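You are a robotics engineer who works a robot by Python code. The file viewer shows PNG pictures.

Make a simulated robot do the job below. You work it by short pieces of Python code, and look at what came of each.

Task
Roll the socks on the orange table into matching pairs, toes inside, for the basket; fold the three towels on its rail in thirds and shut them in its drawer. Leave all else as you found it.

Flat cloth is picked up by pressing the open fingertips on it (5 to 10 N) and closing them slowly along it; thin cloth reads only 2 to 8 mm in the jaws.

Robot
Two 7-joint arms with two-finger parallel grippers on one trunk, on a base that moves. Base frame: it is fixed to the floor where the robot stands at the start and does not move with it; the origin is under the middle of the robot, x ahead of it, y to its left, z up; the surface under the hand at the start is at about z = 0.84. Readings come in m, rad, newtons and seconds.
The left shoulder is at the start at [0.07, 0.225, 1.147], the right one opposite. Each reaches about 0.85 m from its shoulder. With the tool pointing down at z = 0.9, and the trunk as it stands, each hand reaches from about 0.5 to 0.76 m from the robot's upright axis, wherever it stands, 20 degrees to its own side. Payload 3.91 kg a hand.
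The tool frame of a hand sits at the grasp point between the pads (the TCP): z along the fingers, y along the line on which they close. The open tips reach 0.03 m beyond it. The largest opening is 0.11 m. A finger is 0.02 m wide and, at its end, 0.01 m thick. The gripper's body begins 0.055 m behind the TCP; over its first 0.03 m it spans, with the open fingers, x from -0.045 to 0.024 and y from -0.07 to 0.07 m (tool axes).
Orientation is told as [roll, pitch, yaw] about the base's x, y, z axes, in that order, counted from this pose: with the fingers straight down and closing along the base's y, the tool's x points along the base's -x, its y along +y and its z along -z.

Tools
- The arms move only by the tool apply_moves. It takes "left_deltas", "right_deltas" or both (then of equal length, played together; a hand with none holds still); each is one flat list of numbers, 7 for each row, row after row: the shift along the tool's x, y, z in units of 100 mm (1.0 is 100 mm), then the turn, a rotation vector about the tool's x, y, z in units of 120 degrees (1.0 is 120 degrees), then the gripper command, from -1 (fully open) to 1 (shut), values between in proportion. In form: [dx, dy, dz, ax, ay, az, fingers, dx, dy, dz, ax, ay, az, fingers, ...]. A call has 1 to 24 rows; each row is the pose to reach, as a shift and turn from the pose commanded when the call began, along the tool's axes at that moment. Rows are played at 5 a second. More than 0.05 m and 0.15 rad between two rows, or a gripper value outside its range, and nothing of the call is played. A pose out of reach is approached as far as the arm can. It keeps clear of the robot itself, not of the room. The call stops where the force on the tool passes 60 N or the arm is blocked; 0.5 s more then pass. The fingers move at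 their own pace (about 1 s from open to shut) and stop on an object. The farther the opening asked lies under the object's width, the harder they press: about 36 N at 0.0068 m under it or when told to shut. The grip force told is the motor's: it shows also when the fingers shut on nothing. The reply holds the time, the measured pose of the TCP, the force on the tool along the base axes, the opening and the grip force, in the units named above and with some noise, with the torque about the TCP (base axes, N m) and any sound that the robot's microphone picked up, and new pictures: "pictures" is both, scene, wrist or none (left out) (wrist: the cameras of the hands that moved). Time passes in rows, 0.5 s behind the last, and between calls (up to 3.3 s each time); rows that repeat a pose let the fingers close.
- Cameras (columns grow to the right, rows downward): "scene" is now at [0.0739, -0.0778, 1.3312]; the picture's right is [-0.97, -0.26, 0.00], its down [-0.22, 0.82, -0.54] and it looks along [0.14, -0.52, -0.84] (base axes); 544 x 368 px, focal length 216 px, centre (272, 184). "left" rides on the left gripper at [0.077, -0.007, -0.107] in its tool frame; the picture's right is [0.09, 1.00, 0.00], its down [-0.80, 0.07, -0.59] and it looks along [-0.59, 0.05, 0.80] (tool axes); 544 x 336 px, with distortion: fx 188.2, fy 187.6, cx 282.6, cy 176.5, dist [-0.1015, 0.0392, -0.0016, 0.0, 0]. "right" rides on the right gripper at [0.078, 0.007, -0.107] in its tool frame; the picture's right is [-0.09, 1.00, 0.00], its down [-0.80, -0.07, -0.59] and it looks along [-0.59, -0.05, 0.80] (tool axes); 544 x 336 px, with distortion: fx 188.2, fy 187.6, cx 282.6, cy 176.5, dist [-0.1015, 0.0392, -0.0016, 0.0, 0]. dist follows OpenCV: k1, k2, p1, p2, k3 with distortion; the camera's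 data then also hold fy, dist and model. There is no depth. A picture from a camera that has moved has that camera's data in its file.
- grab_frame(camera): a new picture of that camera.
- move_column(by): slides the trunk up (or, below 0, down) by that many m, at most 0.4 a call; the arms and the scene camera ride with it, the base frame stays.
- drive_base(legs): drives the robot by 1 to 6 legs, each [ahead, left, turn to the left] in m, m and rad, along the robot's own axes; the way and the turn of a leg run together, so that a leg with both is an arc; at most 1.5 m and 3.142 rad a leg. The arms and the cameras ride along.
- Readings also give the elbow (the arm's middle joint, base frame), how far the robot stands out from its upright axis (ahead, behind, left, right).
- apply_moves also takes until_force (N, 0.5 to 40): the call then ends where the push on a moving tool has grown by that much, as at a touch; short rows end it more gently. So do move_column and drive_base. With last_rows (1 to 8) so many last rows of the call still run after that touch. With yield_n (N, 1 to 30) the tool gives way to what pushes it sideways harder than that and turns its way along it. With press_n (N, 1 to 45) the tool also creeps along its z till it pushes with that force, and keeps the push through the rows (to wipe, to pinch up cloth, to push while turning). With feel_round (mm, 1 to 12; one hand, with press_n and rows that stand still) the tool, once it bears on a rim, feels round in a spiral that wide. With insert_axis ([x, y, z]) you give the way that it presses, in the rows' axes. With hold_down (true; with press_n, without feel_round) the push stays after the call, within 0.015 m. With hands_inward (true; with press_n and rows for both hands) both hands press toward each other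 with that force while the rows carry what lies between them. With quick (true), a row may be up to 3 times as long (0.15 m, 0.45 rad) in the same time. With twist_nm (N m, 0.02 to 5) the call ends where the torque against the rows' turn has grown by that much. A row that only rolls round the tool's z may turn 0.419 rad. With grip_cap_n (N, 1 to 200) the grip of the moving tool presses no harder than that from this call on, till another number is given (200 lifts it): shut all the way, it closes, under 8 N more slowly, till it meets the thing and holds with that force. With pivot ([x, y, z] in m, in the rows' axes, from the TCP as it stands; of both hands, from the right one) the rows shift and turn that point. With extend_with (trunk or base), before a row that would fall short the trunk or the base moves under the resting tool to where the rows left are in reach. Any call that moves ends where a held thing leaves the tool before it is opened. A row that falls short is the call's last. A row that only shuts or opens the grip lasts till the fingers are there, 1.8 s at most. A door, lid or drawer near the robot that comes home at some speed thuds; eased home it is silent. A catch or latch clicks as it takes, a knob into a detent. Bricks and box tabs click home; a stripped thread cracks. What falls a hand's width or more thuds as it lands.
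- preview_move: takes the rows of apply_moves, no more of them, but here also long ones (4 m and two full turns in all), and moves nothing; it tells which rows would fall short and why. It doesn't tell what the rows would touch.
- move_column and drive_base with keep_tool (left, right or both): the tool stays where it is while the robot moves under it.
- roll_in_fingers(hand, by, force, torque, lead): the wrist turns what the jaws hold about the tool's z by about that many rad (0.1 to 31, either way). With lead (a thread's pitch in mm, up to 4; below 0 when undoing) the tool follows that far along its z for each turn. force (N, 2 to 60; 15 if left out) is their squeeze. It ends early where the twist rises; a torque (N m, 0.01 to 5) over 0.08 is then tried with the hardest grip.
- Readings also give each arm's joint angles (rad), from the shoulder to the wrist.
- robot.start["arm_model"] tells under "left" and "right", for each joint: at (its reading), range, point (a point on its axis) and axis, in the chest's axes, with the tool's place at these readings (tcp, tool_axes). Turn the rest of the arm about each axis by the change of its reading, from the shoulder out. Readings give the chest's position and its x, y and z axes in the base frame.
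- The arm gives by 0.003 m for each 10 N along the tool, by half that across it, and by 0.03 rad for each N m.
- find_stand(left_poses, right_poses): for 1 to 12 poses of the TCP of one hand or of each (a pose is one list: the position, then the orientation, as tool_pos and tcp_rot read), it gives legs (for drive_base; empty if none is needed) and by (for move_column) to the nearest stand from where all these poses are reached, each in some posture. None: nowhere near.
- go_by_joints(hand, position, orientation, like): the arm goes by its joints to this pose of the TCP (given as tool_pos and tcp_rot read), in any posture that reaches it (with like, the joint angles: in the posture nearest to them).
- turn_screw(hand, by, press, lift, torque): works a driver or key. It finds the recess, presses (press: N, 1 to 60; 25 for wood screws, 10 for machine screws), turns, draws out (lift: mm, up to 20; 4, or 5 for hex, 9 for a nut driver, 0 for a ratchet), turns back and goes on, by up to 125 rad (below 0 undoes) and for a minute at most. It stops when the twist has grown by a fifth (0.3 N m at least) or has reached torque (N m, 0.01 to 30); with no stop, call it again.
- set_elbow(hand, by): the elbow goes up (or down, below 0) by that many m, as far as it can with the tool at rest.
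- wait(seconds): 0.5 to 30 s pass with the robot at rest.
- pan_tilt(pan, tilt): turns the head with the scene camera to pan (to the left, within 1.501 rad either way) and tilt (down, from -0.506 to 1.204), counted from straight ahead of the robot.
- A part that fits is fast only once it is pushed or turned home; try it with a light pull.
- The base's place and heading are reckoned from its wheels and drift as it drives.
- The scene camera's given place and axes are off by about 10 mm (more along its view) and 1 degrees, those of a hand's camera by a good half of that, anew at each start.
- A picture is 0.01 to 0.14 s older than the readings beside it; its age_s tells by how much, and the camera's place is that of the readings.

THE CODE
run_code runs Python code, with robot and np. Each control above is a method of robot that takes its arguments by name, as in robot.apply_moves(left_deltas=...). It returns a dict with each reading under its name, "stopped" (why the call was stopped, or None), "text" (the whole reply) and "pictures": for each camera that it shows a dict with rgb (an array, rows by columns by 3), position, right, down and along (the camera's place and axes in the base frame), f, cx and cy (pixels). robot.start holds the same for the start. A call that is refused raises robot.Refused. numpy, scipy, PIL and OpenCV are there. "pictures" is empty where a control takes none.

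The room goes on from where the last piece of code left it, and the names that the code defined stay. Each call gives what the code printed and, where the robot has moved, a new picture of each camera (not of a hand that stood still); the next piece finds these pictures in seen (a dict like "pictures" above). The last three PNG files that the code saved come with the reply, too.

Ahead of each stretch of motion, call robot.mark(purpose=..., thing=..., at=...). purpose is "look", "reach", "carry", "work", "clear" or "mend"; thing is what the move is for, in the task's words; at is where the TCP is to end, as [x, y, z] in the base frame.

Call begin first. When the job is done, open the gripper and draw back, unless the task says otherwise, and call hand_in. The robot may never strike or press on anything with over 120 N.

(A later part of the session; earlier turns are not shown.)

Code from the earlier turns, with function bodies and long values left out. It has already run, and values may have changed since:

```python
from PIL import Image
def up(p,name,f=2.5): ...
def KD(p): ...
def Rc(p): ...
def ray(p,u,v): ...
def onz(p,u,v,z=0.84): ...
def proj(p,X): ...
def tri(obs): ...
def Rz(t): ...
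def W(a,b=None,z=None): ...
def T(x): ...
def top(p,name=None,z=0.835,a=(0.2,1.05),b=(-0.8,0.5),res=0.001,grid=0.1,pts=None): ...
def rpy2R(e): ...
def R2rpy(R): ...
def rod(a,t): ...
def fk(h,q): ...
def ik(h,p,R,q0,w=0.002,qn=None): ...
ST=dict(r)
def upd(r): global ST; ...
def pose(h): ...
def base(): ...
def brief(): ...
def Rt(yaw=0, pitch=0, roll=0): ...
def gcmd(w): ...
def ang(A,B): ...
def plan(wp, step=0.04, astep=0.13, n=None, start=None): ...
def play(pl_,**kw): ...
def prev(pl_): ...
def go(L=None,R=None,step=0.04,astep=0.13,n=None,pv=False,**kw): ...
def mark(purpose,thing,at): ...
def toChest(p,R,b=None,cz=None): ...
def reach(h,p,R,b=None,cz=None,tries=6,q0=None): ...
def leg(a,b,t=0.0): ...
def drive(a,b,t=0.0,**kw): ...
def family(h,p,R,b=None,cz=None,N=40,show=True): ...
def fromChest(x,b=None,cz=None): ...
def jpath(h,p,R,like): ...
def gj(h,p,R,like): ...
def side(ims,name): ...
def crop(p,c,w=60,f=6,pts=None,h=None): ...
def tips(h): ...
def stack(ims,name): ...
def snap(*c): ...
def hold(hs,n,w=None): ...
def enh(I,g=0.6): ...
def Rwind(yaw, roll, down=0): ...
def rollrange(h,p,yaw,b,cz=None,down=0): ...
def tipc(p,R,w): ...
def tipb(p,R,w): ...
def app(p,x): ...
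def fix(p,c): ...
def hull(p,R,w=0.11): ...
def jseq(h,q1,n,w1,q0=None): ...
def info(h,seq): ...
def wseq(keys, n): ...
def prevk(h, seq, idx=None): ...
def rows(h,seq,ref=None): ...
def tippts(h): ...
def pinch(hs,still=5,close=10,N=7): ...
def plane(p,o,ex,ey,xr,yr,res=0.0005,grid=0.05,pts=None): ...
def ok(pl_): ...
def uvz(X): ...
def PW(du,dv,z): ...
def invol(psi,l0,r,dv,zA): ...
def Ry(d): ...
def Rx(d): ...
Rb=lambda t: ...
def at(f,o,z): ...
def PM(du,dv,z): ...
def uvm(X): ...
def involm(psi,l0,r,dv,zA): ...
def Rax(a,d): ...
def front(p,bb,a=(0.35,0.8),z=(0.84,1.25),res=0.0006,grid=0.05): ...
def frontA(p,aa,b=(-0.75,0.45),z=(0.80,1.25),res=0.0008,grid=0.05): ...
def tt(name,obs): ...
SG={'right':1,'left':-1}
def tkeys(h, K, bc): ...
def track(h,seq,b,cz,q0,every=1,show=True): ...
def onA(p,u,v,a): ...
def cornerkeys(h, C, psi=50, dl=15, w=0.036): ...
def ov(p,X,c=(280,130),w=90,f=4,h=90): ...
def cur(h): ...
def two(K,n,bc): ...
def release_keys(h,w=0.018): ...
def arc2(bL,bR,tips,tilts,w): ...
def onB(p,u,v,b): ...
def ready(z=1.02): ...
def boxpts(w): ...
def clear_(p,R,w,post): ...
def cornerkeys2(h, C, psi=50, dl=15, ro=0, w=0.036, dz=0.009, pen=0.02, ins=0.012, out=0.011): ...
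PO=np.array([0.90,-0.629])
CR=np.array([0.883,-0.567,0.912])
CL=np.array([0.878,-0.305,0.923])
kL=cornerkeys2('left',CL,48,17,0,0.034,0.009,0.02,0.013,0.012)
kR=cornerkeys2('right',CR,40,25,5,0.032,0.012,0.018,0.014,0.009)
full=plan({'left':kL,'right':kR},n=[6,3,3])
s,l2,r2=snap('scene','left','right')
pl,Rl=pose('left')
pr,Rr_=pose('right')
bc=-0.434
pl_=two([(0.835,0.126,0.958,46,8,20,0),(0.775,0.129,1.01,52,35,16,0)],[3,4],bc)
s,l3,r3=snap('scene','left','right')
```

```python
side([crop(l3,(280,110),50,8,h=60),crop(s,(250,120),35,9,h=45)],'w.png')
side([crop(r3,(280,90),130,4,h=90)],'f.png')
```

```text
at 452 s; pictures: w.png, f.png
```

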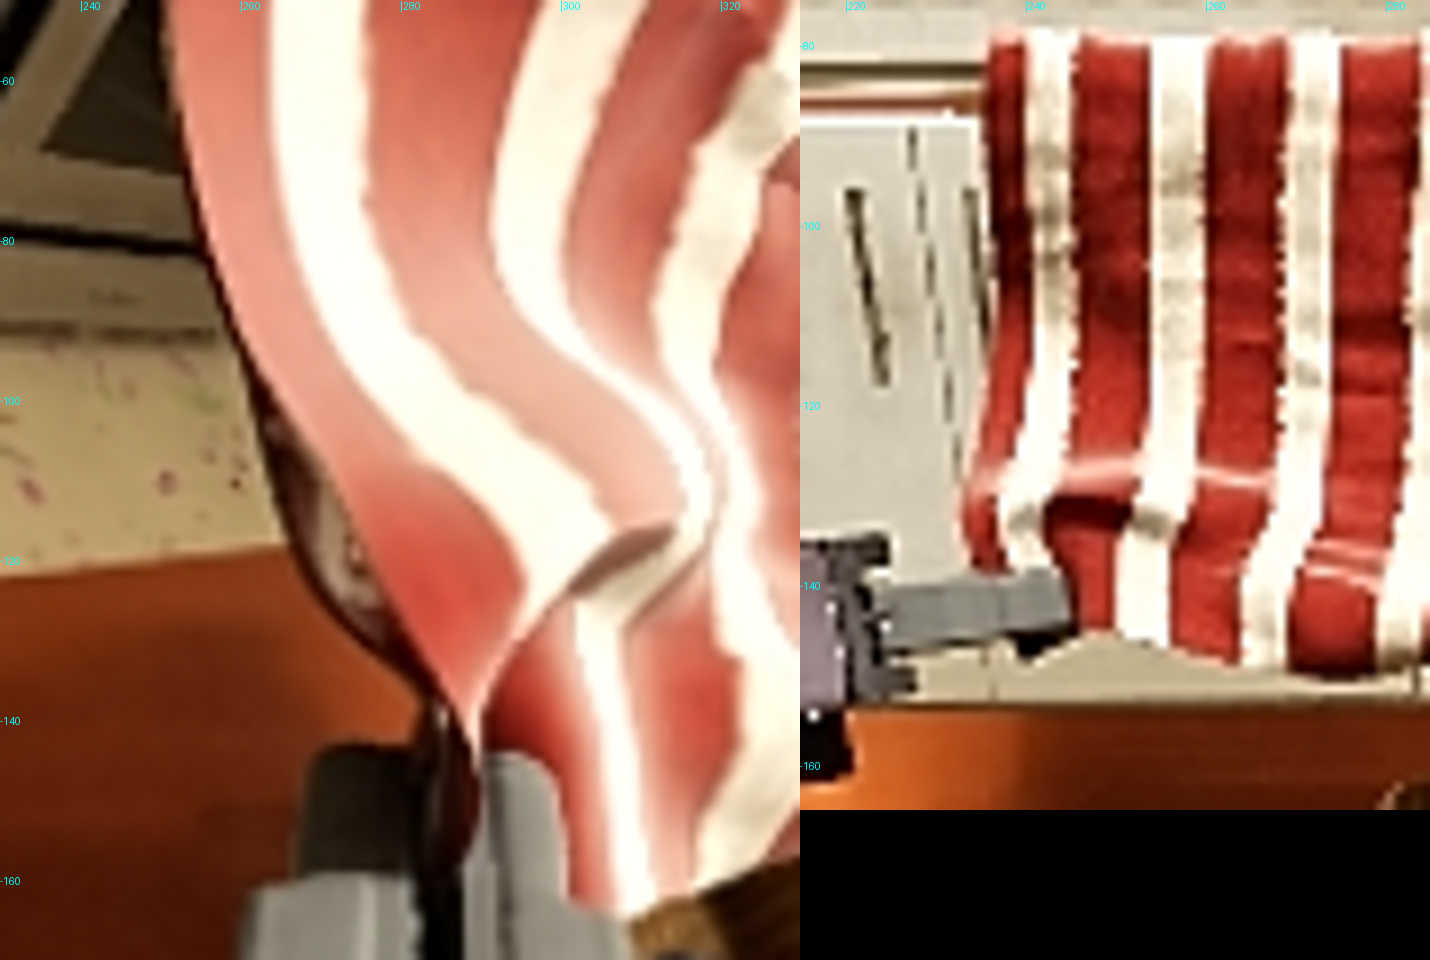

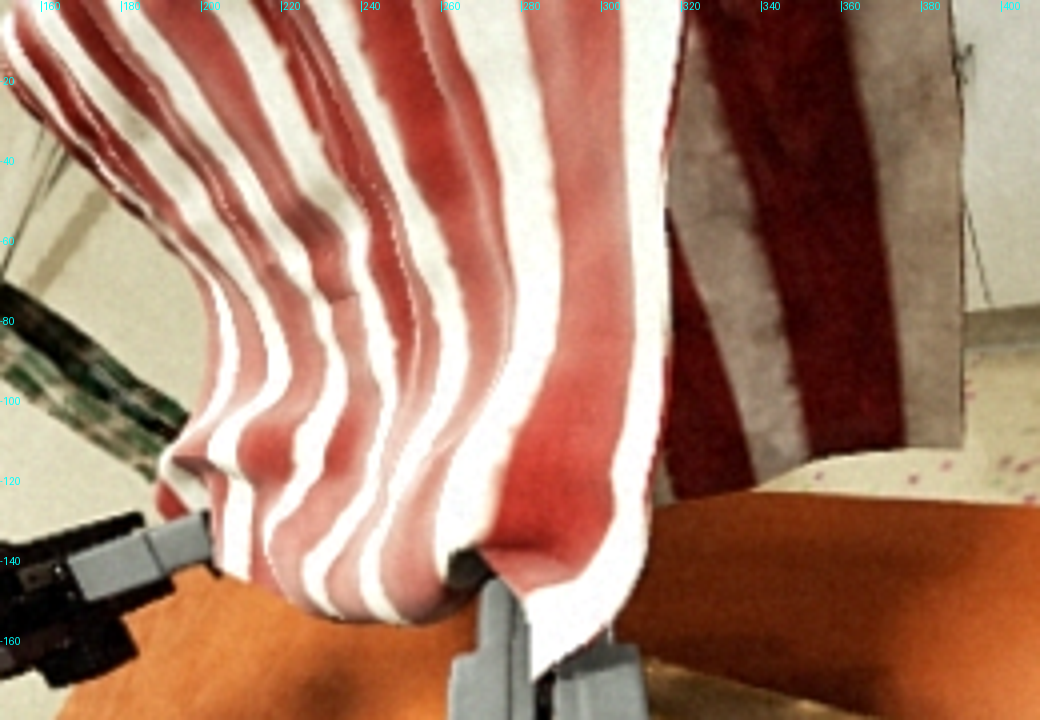

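```python
k0=cornerkeys2('left',CL,52,17,0,0.034,0.009,0.02,0.013,0.012)[0]
p,R=pose('left')
pl_=plan({'left':[(p+[0.012,0.004,-0.012],R,0.034),(k0[0]+[-0.012,0,0.005],k0[1],0.034)]},n=[3,5]);info('left',pl_['left'])
if ok(pl_):
    mark('mend','red striped towel',k0[0]); r=play(pl_); brief()
```

```text
left 8 max step 0.015 max turn 0.12 lowest 0.931
t 454.8 stopped None base [ 0.0954 -0.4116 -0.003 ] chest z 1.1992
left [ 0.8036 -0.2649  0.9577] rpy [  1.4  73.1 129.5] F [ 0.1  0.3 -1.4] open 0.0344 grip 0.1 q [1.484, 0.778, -2.014, 1.262, 0.22, 0.387, -1.592] elb [0.39 0.01 1.17]
right [ 0.7746 -0.5627  1.0101] rpy [-63.   52.5 163.8] F [ 1.3 -2.1 -3.7] open 0.0019 grip 35.9 q [1.497, 0.935, -1.838, 1.478, 0.028, 0.342, -1.093] elb [ 0.35 -0.87  1.18]
  >> left joints allow a turn about the tool's z of: [1.745, -6.283]
at 455 s; pictures: scene, left
```

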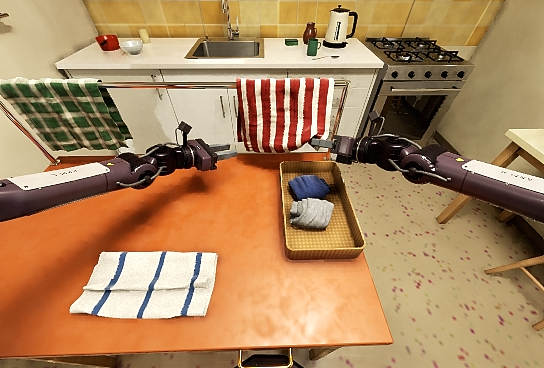

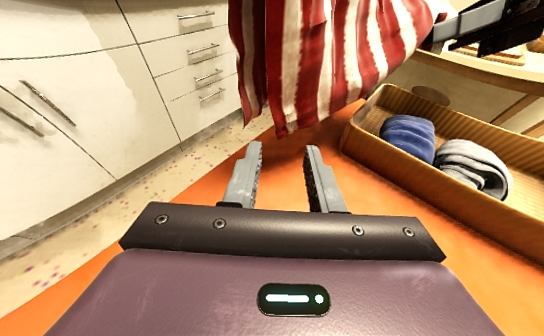

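```python
s,l2,r2=snap('scene','left','right')
side([ov(l2,[CL],c=(275,110),w=50,f=8,h=50),crop(s,(250,140),25,12,h=25)],'w.png')
side([crop(r2,(230,90),90,5,h=70)],'f.png')
```

```text
at 458 s; pictures: w.png, f.png
```

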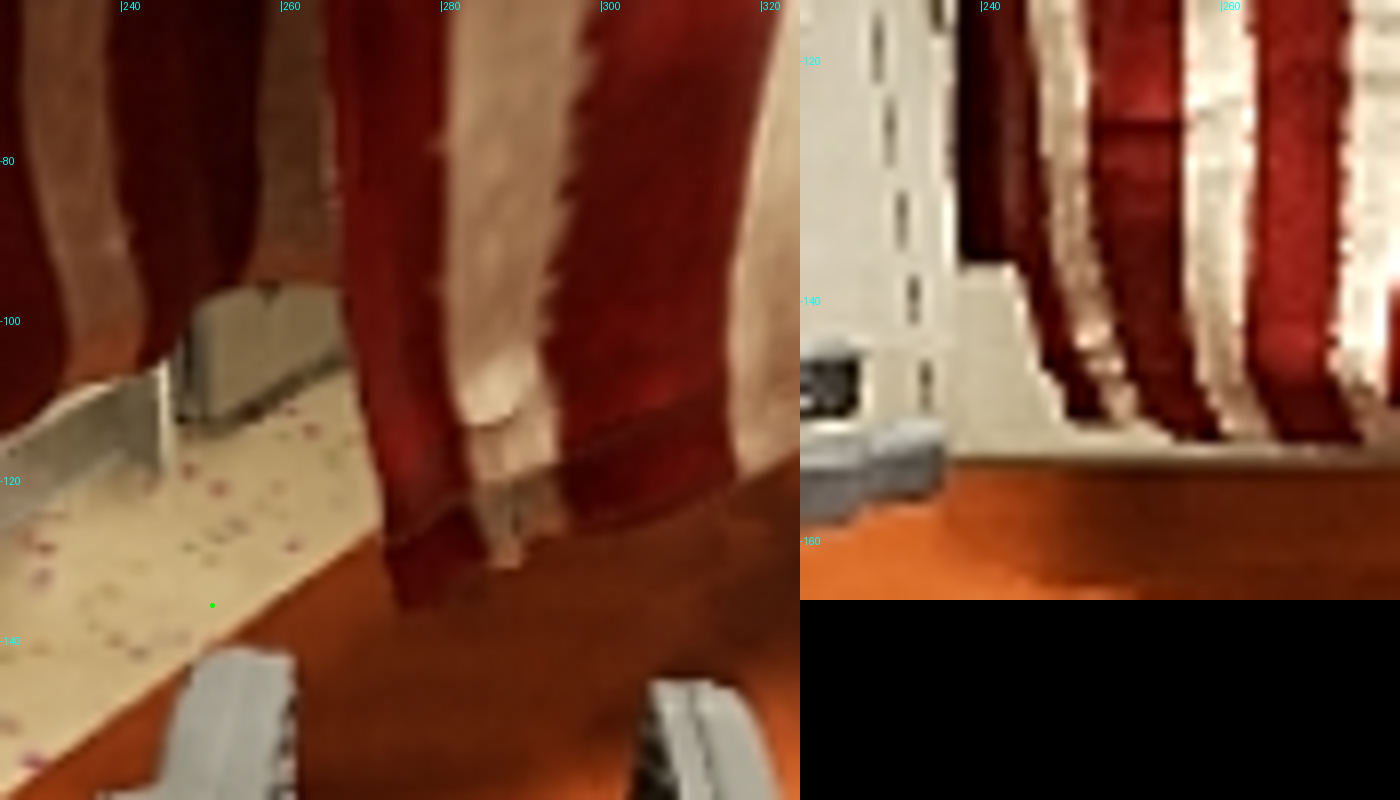

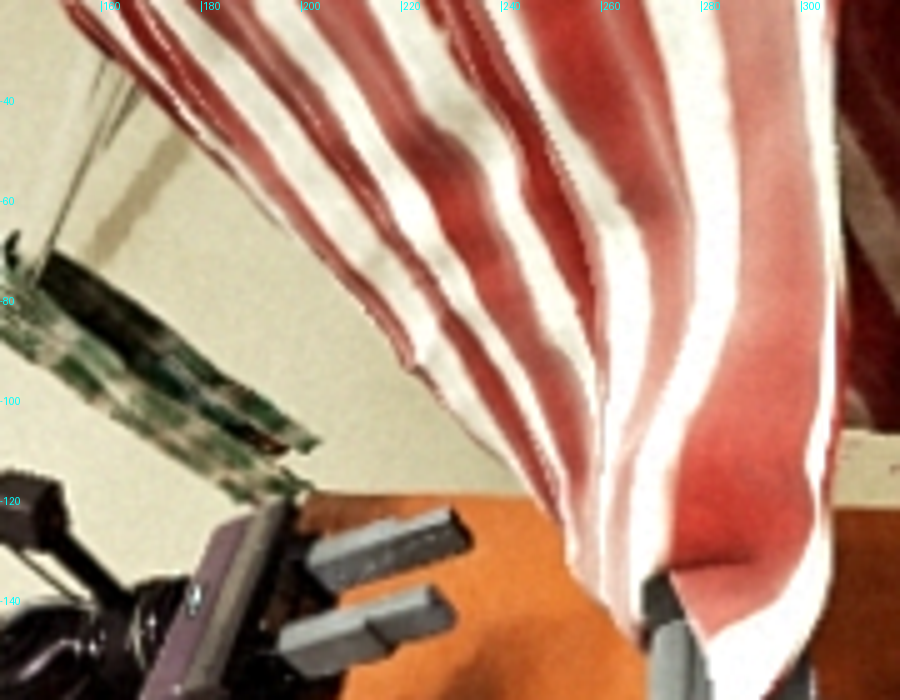

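```python
CL=tt('front L',[(l2,274.5,136),(s,247.3,149.8)])
BL=tt('back L',[(l2,222,117),(s,238.3,137)])
s4,l4=snap('scene','left')
print(np.abs(l4['rgb'].astype(int)-l2['rgb']).mean())
side([ov(l4,[CL,BL],c=(255,110),w=60,f=6,h=50),ov(l2,[CL,BL],c=(255,110),w=60,f=6,h=50)],'w.png')
```

```text
front L [ 0.866 -0.33   0.916] [[-0.1, -0.7], [-0.1, 0.2]]
back L [ 0.913 -0.295  0.936] [[-0.5, -1.4], [-0.1, 0.4]]
3.2167403419701213
at 458 s; pictures: w.png
```

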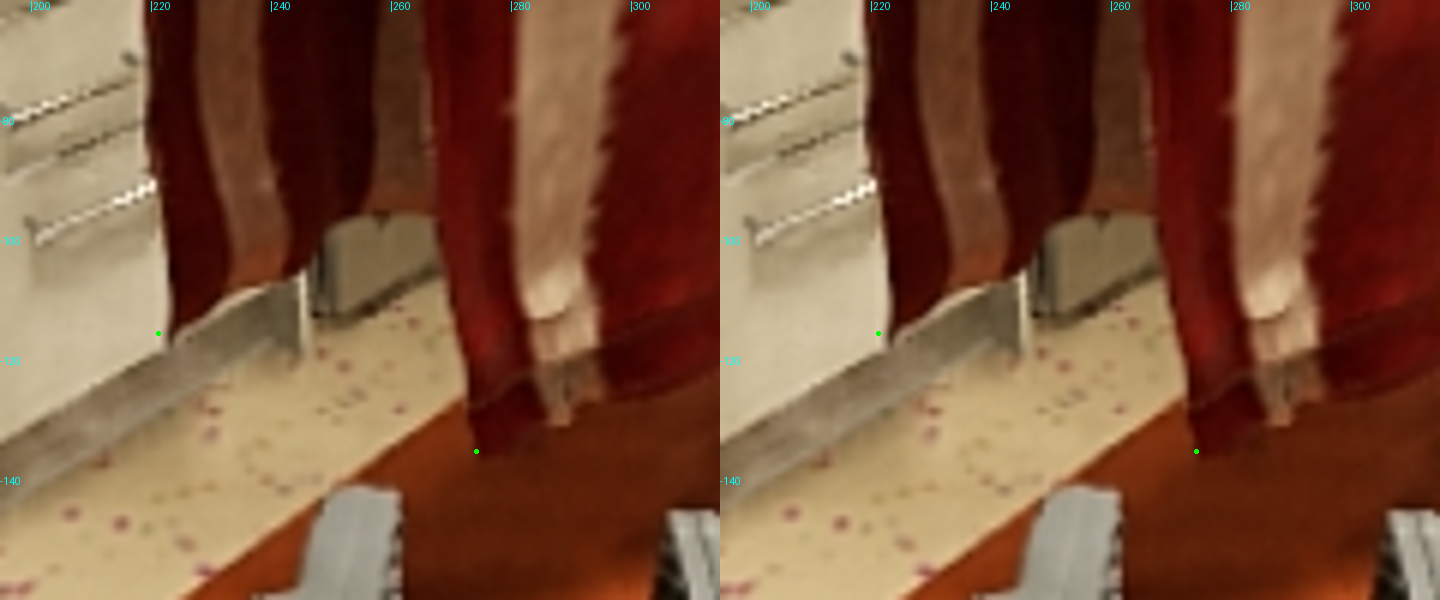

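```python
kL=cornerkeys2('left',CL+[0.002,0,-0.002],62,16,0,0.034,0.009,0.016,0.02,0.012)
pl_=plan({'left':kL[1:]},n=[5,4]);info('left',pl_['left'])
if ok(pl_):
    mark('mend','red striped towel',kL[2][0]); play(pl_); brief()
l3,=snap('left')
side([ov(l3,[CL],c=(270,150),f=5,h=70)],'w.png')
```

```text
left 9 max step 0.016 max turn 0.036 lowest 0.903
t 460.7 stopped None base [ 0.0954 -0.4116 -0.003 ] chest z 1.1992
left [ 0.8564 -0.331   0.9305] rpy [ -0.7  74.1 117.5] F [-0.8  2.6 -1.2] open 0.0344 grip 0.0 q [1.318, 0.375, -1.915, 0.651, 0.258, 0.73, -1.569] elb [ 0.44 -0.09  1.12]
right [ 0.7746 -0.5631  1.01  ] rpy [-63.   52.5 163.8] F [ 0.2 -2.9 -4.3] open 0.0019 grip 35.9 q [1.497, 0.935, -1.838, 1.48, 0.028, 0.342, -1.093] elb [ 0.35 -0.87  1.18]
  >> left joints allow a turn about the tool's z of: [1.92, -5.585]
at 461 s; pictures: scene, left, w.png
```

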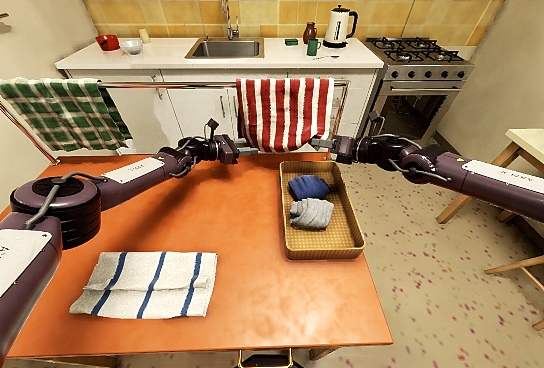

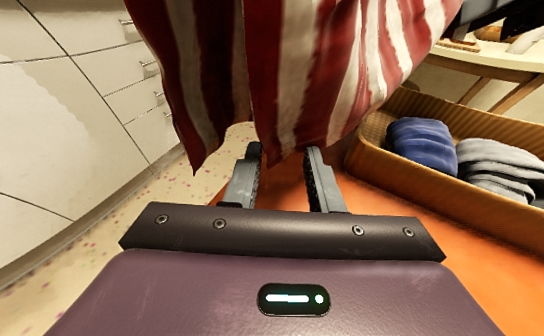

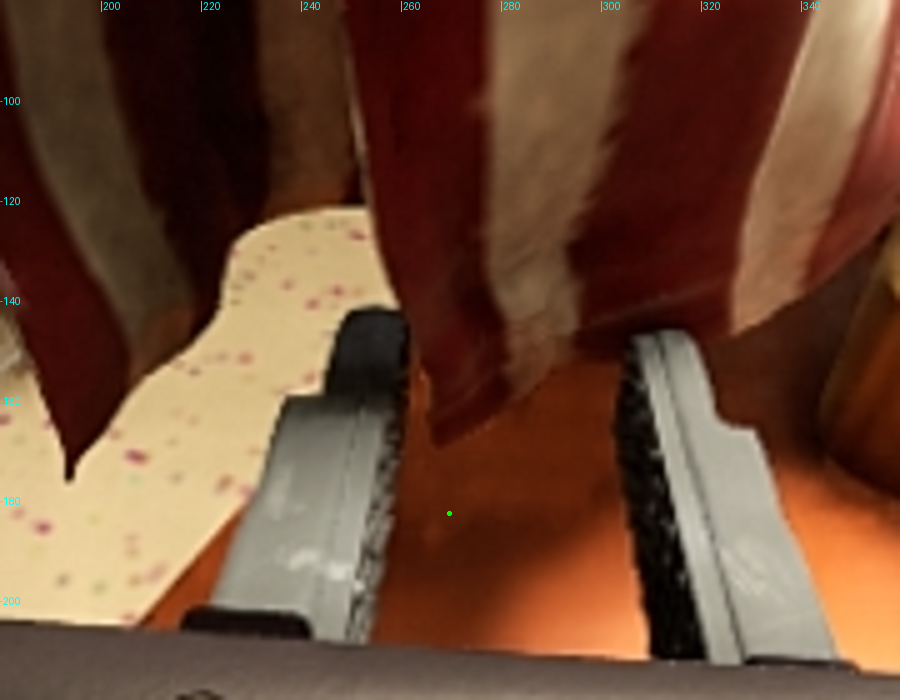

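```python
s5,l5=snap('scene','left')
C2=tt('front L',[(l2,274.5,136),(l3,267,169)])
C3=tt('front L',[(l2,274.5,136),(l3,267,169),(s,247.3,149.8)])
p,R=pose('left');print(R.T@(C2-p),R.T@(C3-p))
side([ov(l5,[C2,C3],c=(270,150),f=5,h=50,w=50),crop(s5,(250,145),25,12,h=20)],'w.png')
```

```text
front L [ 0.894 -0.368  0.874] [[1.1, -0.4], [-1.4, 0.7]]
front L [ 0.869 -0.332  0.917] [[-0.6, -3.6], [1.4, 9.0], [0.7, -0.5]]
[-0.0405 -0.0157  0.0639] [-0.0114 -0.0105  0.0106]
at 461 s; pictures: w.png
```

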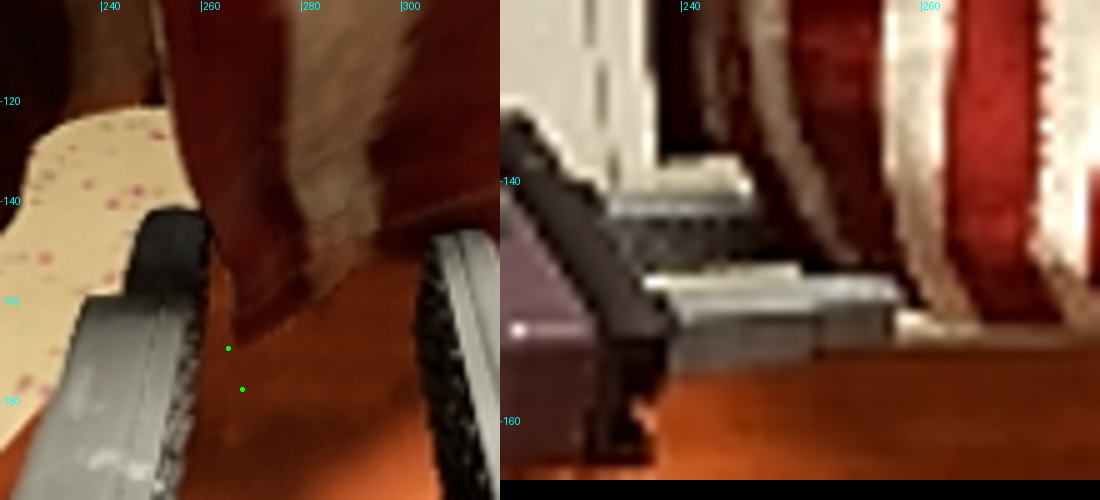

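```python
p,R=pose('left');yn=-R[:,1]*np.sign(R[0,1])   # toward the near finger
pl_=plan({'left':[(p+0.008*yn+0.003*R[:,2],R,0.024),(p+0.016*yn+0.005*R[:,2],R,0.0),(None,None,0)]},n=[2,3,2])
play(pl_);print(ST['left_opening'])
l3,=snap('left')
pl_={'left':wseq([cur('left'),(np.array([0.81,-0.322,0.965]),-57,-16,16,0),(np.array([0.775,-0.308,1.01]),-52,-35,16,0)],[3,3])};info('left',pl_['left'])
if ok(pl_):
    mark('work','red striped towel',(0.775,-0.308,1.01)); play(pl_); brief()
s,l4,r4=snap('scene','left','right')
side([crop(l3,(280,130),60,5),crop(l4,(280,130),60,5),crop(s,(285,120),60,5)],'w.png')
```

```text
0.0017
left 6 max step 0.02 max turn 0.122 lowest 0.906
t 464.6 stopped None base [ 0.0954 -0.4116 -0.003 ] chest z 1.1999
left [ 0.7741 -0.308   1.0105] rpy [  63.1   52.  -164.1] F [-0.2  1.1 -3.9] open 0.0017 grip 35.8 q [1.501, 0.864, -1.843, 1.506, 0.033, 0.246, -1.065] elb [0.38 0.03 1.18]
right [ 0.7746 -0.5629  1.01  ] rpy [-63.   52.5 163.8] F [ 1.7 -2.1 -3.3] open 0.0019 grip 36.3 q [1.496, 0.934, -1.838, 1.477, 0.03, 0.342, -1.093] elb [ 0.35 -0.87  1.18]
  >> left joints allow a turn about the tool's z of: [2.269, -5.411]
at 465 s; pictures: scene, left, w.png
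```

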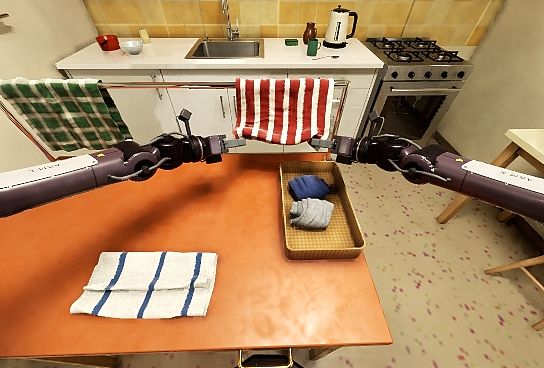

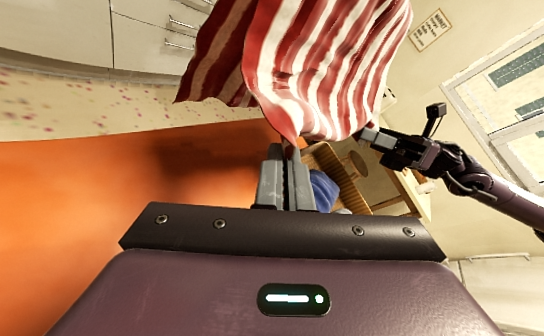

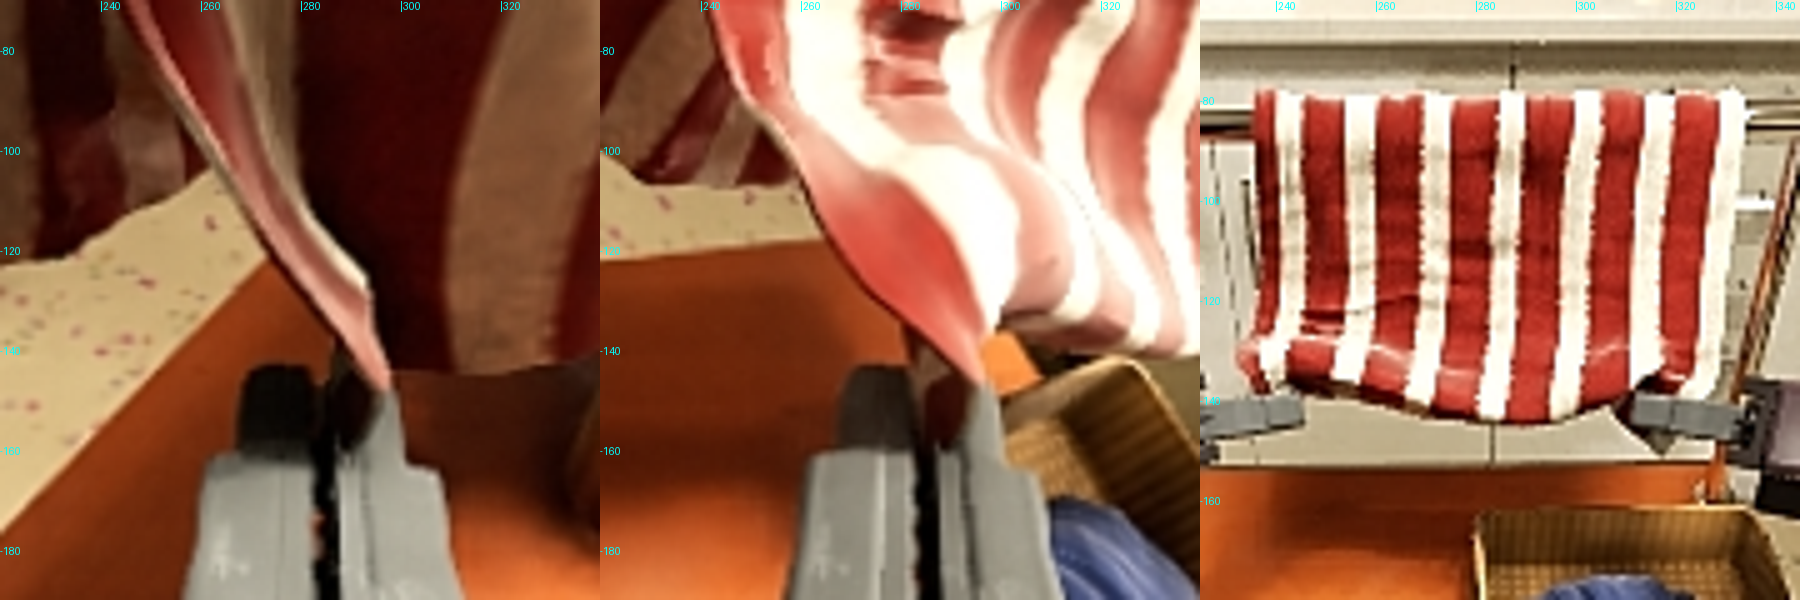

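```python
bc=-0.435
pl_=two([(0.69,0.137,1.18,55,95,10,0),(0.705,0.141,1.38,55,135,2,0),(0.725,0.142,1.53,55,155,-8,0)],[8,6,6],bc)
info('left',pl_['left']);info('right',pl_['right'])
if ok(pl_):
    mark('carry','red striped towel',(0.725,-0.577,1.53)); play(pl_); brief()
s,l3,r3=snap('scene','left','right')
```

```text
left 20 max step 0.036 max turn 0.131 lowest 0.963
right 20 max step 0.036 max turn 0.132 lowest 0.962
t 469.2 stopped None base [ 0.0954 -0.4116 -0.003 ] chest z 1.1993
left [ 0.7248 -0.2924  1.5295] rpy [ 109.1  -64.1 -162.1] F [-1.9 -2.  -3.4] open 0.0017 grip 35.8 q [1.965, 0.78, -1.138, 1.311, -0.557, 0.374, 1.306] elb [0.37 0.01 1.29]
right [ 0.7269 -0.5775  1.5301] rpy [-109.   -64.2  162.2] F [ 1.  -0.4 -5.5] open 0.0021 grip 36.2 q [1.99, 0.831, -1.169, 1.246, -0.562, 0.497, 1.285] elb [ 0.36 -0.85  1.29]
  >> left joints allow a turn about the tool's z of: [5.061, -2.443]
  >> right joints allow a turn about the tool's z of: [2.443, -5.061]
at 469 s; pictures: scene, right, left
```

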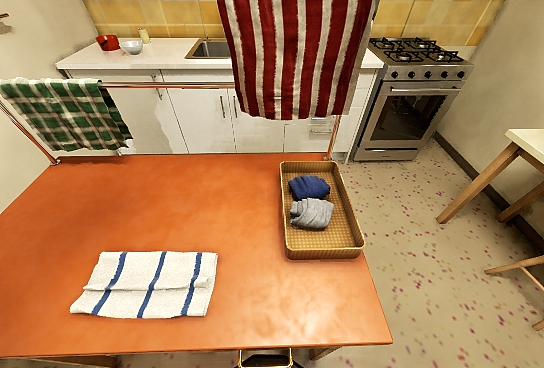

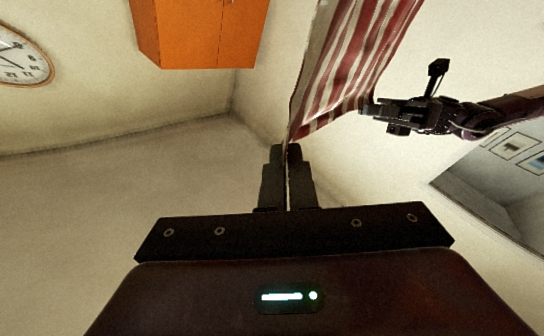

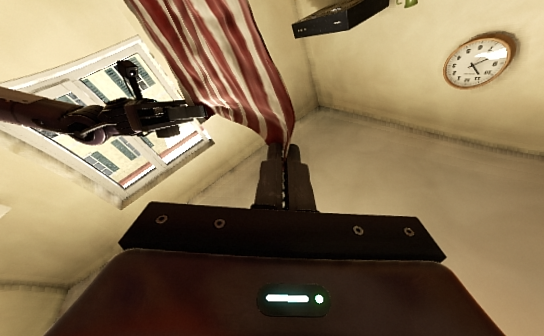

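```python
mark('carry','red striped towel',(0.795,-0.30,1.53))
drive(0.16,-0.135);brief()
s,=snap('scene')
top(s,'t.png',z=0.848,a=(0.25,0.95),b=(-0.55,0.2),grid=0.05)
for a in (0.78,0.80,0.82): print(a,np.round(onA(s,243,112,a),3))
```

```text
t 472.1 stopped None base [ 0.1598 -0.1326 -0.003 ] chest z 1.1993
left [ 0.7949 -0.0159  1.5295] rpy [ 108.8  -64.  -161.9] F [-1.2 -0.7 -1.4] open 0.0017 grip 36.2 q [1.967, 0.777, -1.14, 1.304, -0.557, 0.38, 1.3] elb [0.44 0.29 1.3 ]
right [ 0.7973 -0.3009  1.5302] rpy [-108.5  -64.1  161.9] F [ 2.7  0.7 -4.2] open 0.0021 grip 36.3 q [1.991, 0.827, -1.173, 1.239, -0.564, 0.503, 1.279] elb [ 0.43 -0.57  1.3 ]
0.78 [ 0.78  -0.074  1.143]
0.8 [ 0.8   -0.071  1.133]
0.82 [ 0.82  -0.068  1.122]
at 472 s; pictures: scene, right, left, t.png
```

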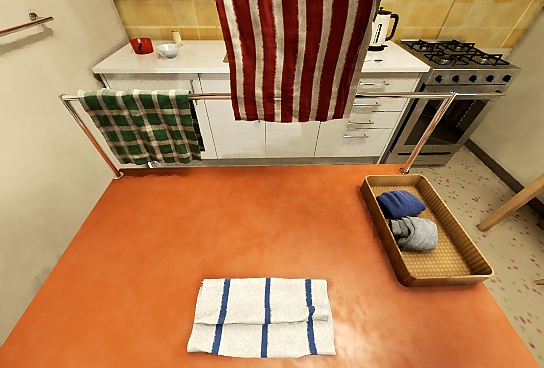

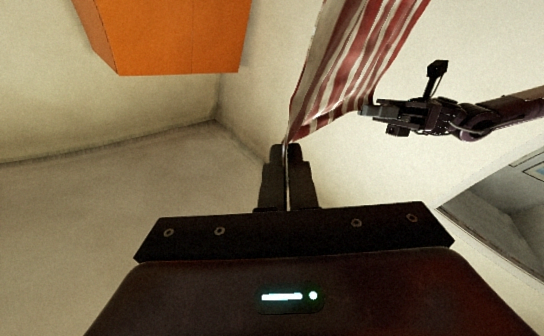

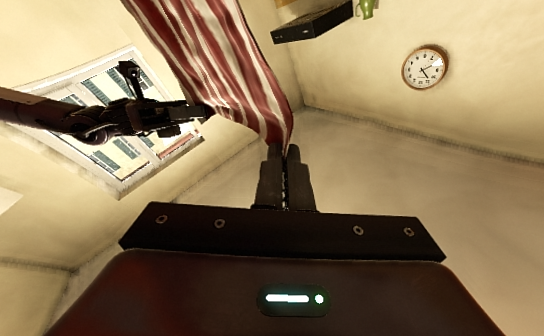

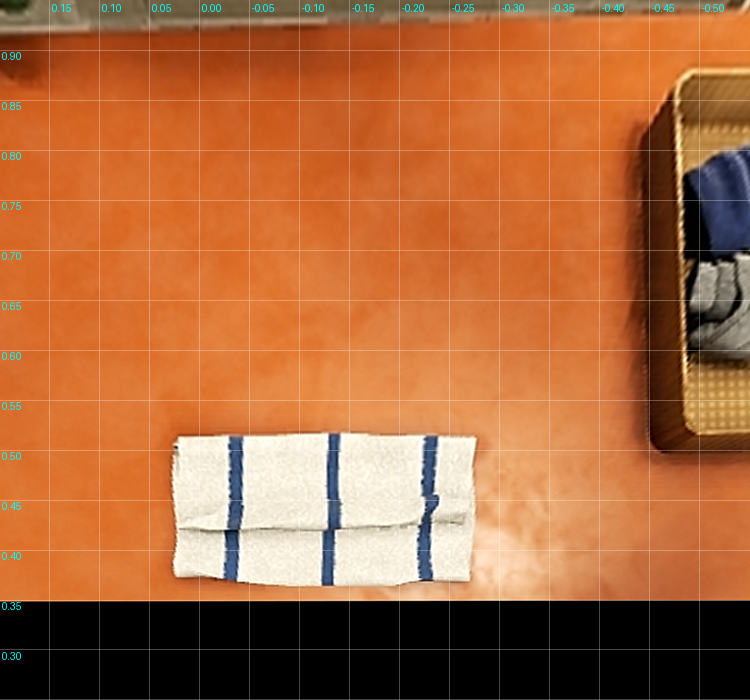

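```python
bc=-0.152
pl_=two([(0.852,0.142,1.335,55,160,0,0),(0.828,0.142,1.26,58,160,5,0),(0.66,0.143,1.125,65,152,15,0),(0.512,0.143,1.0,70,148,25,0)],[7,3,7,7],bc)
info('left',pl_['left']);info('right',pl_['right'])
if ok(pl_):
    mark('carry','red striped towel',(0.512,-0.295,1.0)); play(pl_); brief()
s,l3,r3=snap('scene','left','right')
top(s,'t.png',z=0.845,a=(0.35,0.95),b=(-0.5,0.2),res=0.0008,grid=0.05)
```

```text
left 24 max step 0.034 max turn 0.039 lowest 0.943
right 24 max step 0.034 max turn 0.039 lowest 0.943
t 479.4 stopped None base [ 0.1598 -0.1326 -0.003 ] chest z 1.1994
left [ 0.5105 -0.0121  1.    ] rpy [  49.2  -50.7 -126.6] F [-0.2 -4.5  0.2] open 0.0019 grip 36.4 q [1.077, 1.707, -1.51, 2.491, -0.25, 0.29, 0.524] elb [0.22 0.39 1.21]
right [ 0.5108 -0.2934  0.9999] rpy [-49.  -50.8 126.2] F [ 2.6  2.3 -1.1] open 0.0021 grip 36.5 q [1.185, 1.792, -1.6, 2.449, -0.29, 0.417, 0.49] elb [ 0.19 -0.66  1.22]
  >> left joints allow a turn about the tool's z of: [3.491, -2.443]
  >> right joints allow a turn about the tool's z of: [2.443, -3.491]
at 480 s; pictures: scene, right, left, t.png
```

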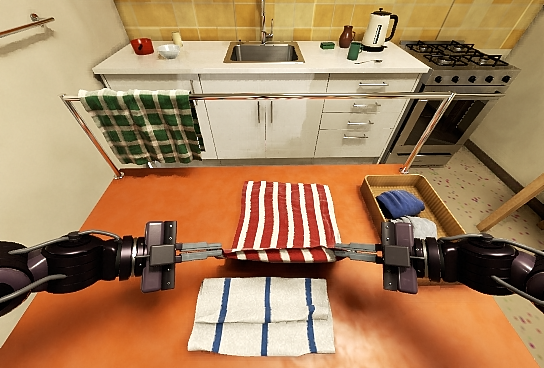

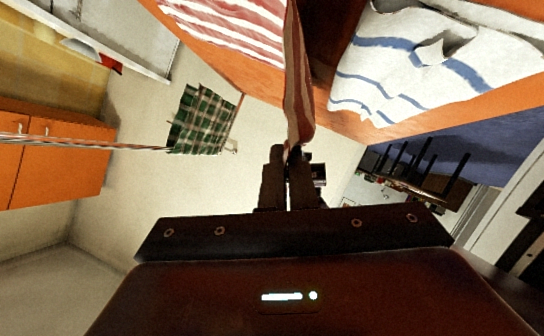

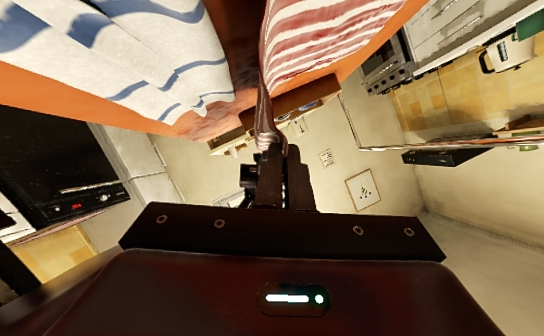

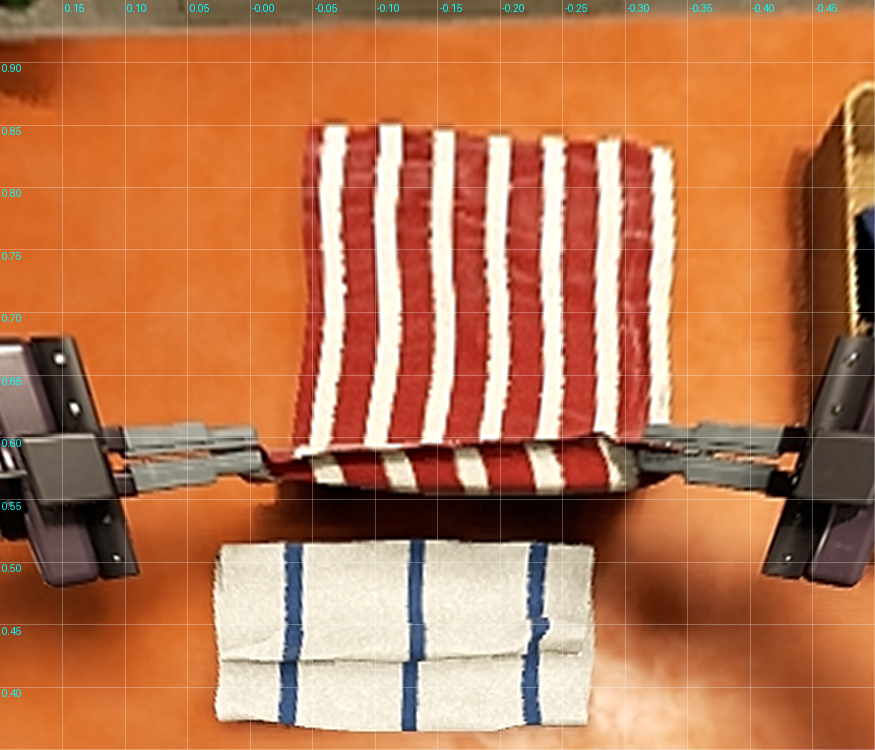

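```python
def fold1(endL,endR,n=[5,5,4,2]):
    P={}
    for h,e in (('left',endL),('right',endR)):
        s_=SG[h];c=cur(h);p=c[0];k=[c]
        for f,fb,z,ro,dl in [(0.38,0.45,0.993,185,32),(0.76,0.85,0.955,222,40),(0.96,1,0.905,248,45),(1,1,0.883,258,45)]:
            k.append((np.array([p[0]+f*(e[0]-p[0]),p[1]+fb*(e[1]-p[1]),z]),s_*70,s_*ro,dl,0))
        P[h]=wseq(k,n);info(h,P[h])
    return P
P=fold1((0.664,-0.043),(0.637,-0.318))
X=np.vstack([x[0]+boxpts(0.003)@x[1].T for x in P['right']]);m=(X[:,1]<-0.435)&(X[:,0]>0.49);print('over basket',X[m,2].min())
if ok(P):
    mark('work','red striped towel',P['right'][-1][0]); play(P); brief()
s,l3,r3=snap('scene','left','right')
top(s,'t.png',z=0.848,a=(0.45,0.9),b=(-0.5,0.1),res=0.0007,grid=0.05)
```

```text
left 16 max step 0.016 max turn 0.132 lowest 0.853
right 16 max step 0.015 max turn 0.132 lowest 0.853
over basket 0.9040712286755492
t 483.5 stopped None base [ 0.1598 -0.1326 -0.003 ] chest z 1.1991
left [ 0.6644 -0.0399  0.8821] rpy [-44.1  -8.7  11.2] F [-0.5 -2.9  0.3] open 0.0017 grip 36.3 q [1.162, 1.014, -1.482, 1.861, -0.668, 0.07, 2.442] elb [0.4  0.33 1.13]
right [ 0.6381 -0.3209  0.883 ] rpy [ 44.   -9.  -10.9] F [ 1.5  1.4 -1.9] open 0.0021 grip 36.2 q [1.185, 1.258, -1.532, 1.915, -0.654, 0.236, 2.32] elb [ 0.33 -0.64  1.16]
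  >> left joints allow a turn about the tool's z of: [5.76, -0.524]
  >> right joints allow a turn about the tool's z of: [0.698, -5.411]
at 484 s; pictures: scene, right, left, t.png
```

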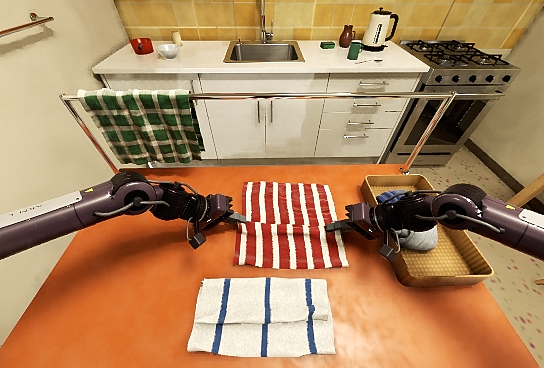

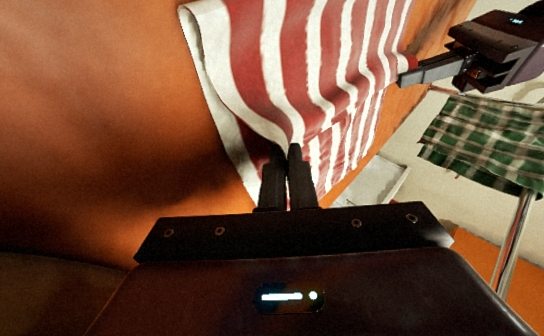

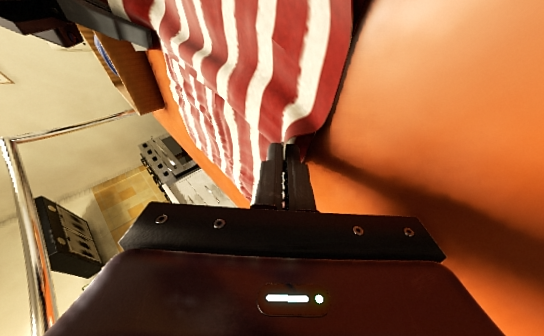

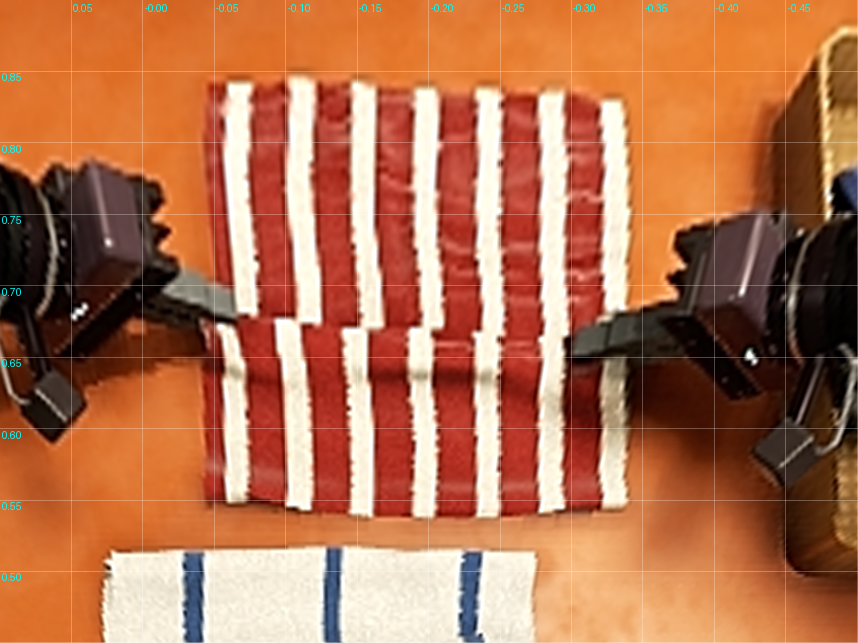

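```python
def release_keys(h,w=0.018,side_=0.015):
    p,ps,ro,dl,g=cur(h);z=Rwind(ps,0,dl)[:,2];s=SG[h];out=np.array([0,-s,0])
    return [(p,ps,ro,dl,g),(p+[0,0,0.004],ps,ro,dl,w),(p+[0,0,0.004]-0.034*z+side_*out,ps,ro,dl,w+0.004)]
P={}
for h,b_,a_,sd in (('left',-0.078,0.808,0.012),('right',-0.302,0.80,0.006)):
    s_=SG[h];k=release_keys(h,side_=sd)
    k+=[(np.array([0.715,k[2][0][1]+s_*0.02,0.965]),s_*80,s_*220,68,0.03),(np.array([a_,b_,0.915]),s_*90,s_*180,90,0.036)]
    P[h]=wseq(k,[3,3,7,7]);info(h,P[h])
for x in P['right'][:10]:
    X=x[0]+boxpts(x[2])@x[1].T;m=(X[:,1]<-0.435)&(X[:,0]>0.49);print(round(X[m,2].min(),3) if m.any() else None,end=' ')
if ok(P):
    mark('clear','red striped towel',P['right'][5][0]); play({h:q[:6] for h,q in P.items()})
    mark('reach','red striped towel',(0.81,-0.302,0.874)); play({h:q[6:] for h,q in P.items()}); brief()
s,l3,r3=snap('scene','left','right')
side([top(p_,z=0.845,a=(0.5,0.9),b=(-0.4,0.02),res=0.0008,grid=0.05) for p_ in (s,l3,r3)],'t.png')
Image.fromarray(s['rgb']).resize((1088,736),Image.BICUBIC).save('s.png')
```

```text
left 20 max step 0.023 max turn 0.136 lowest 0.85
right 20 max step 0.019 max turn 0.136 lowest 0.851
0.903 0.904 0.906 0.904 0.899 0.901 0.912 0.927 0.943 0.965 t 491.0 stopped None base [ 0.1598 -0.1326 -0.003 ] chest z 1.1997
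left [ 0.8079 -0.0778  0.9149] rpy [  0.1  -0.3 -90.2] F [ 0.2  0.3 -2.4] open 0.0361 grip 0.1 q [1.696, -0.127, -2.229, 0.579, -1.265, 0.627, 0.768] elb [0.53 0.03 1.23]
right [ 0.8005 -0.3019  0.9161] rpy [-0.2  0.4 90. ] F [ 0.5 -1.7  0.4] open 0.0363 grip 0.0 q [1.759, 0.199, -2.149, 0.883, -1.255, 0.469, 0.703] elb [ 0.53 -0.4   1.25]
  >> left joints allow a turn about the tool's z of: [4.014, -2.443]
  >> right joints allow a turn about the tool's z of: [2.443, -4.014]
at 491 s; pictures: scene, right, left, t.png, s.png
```

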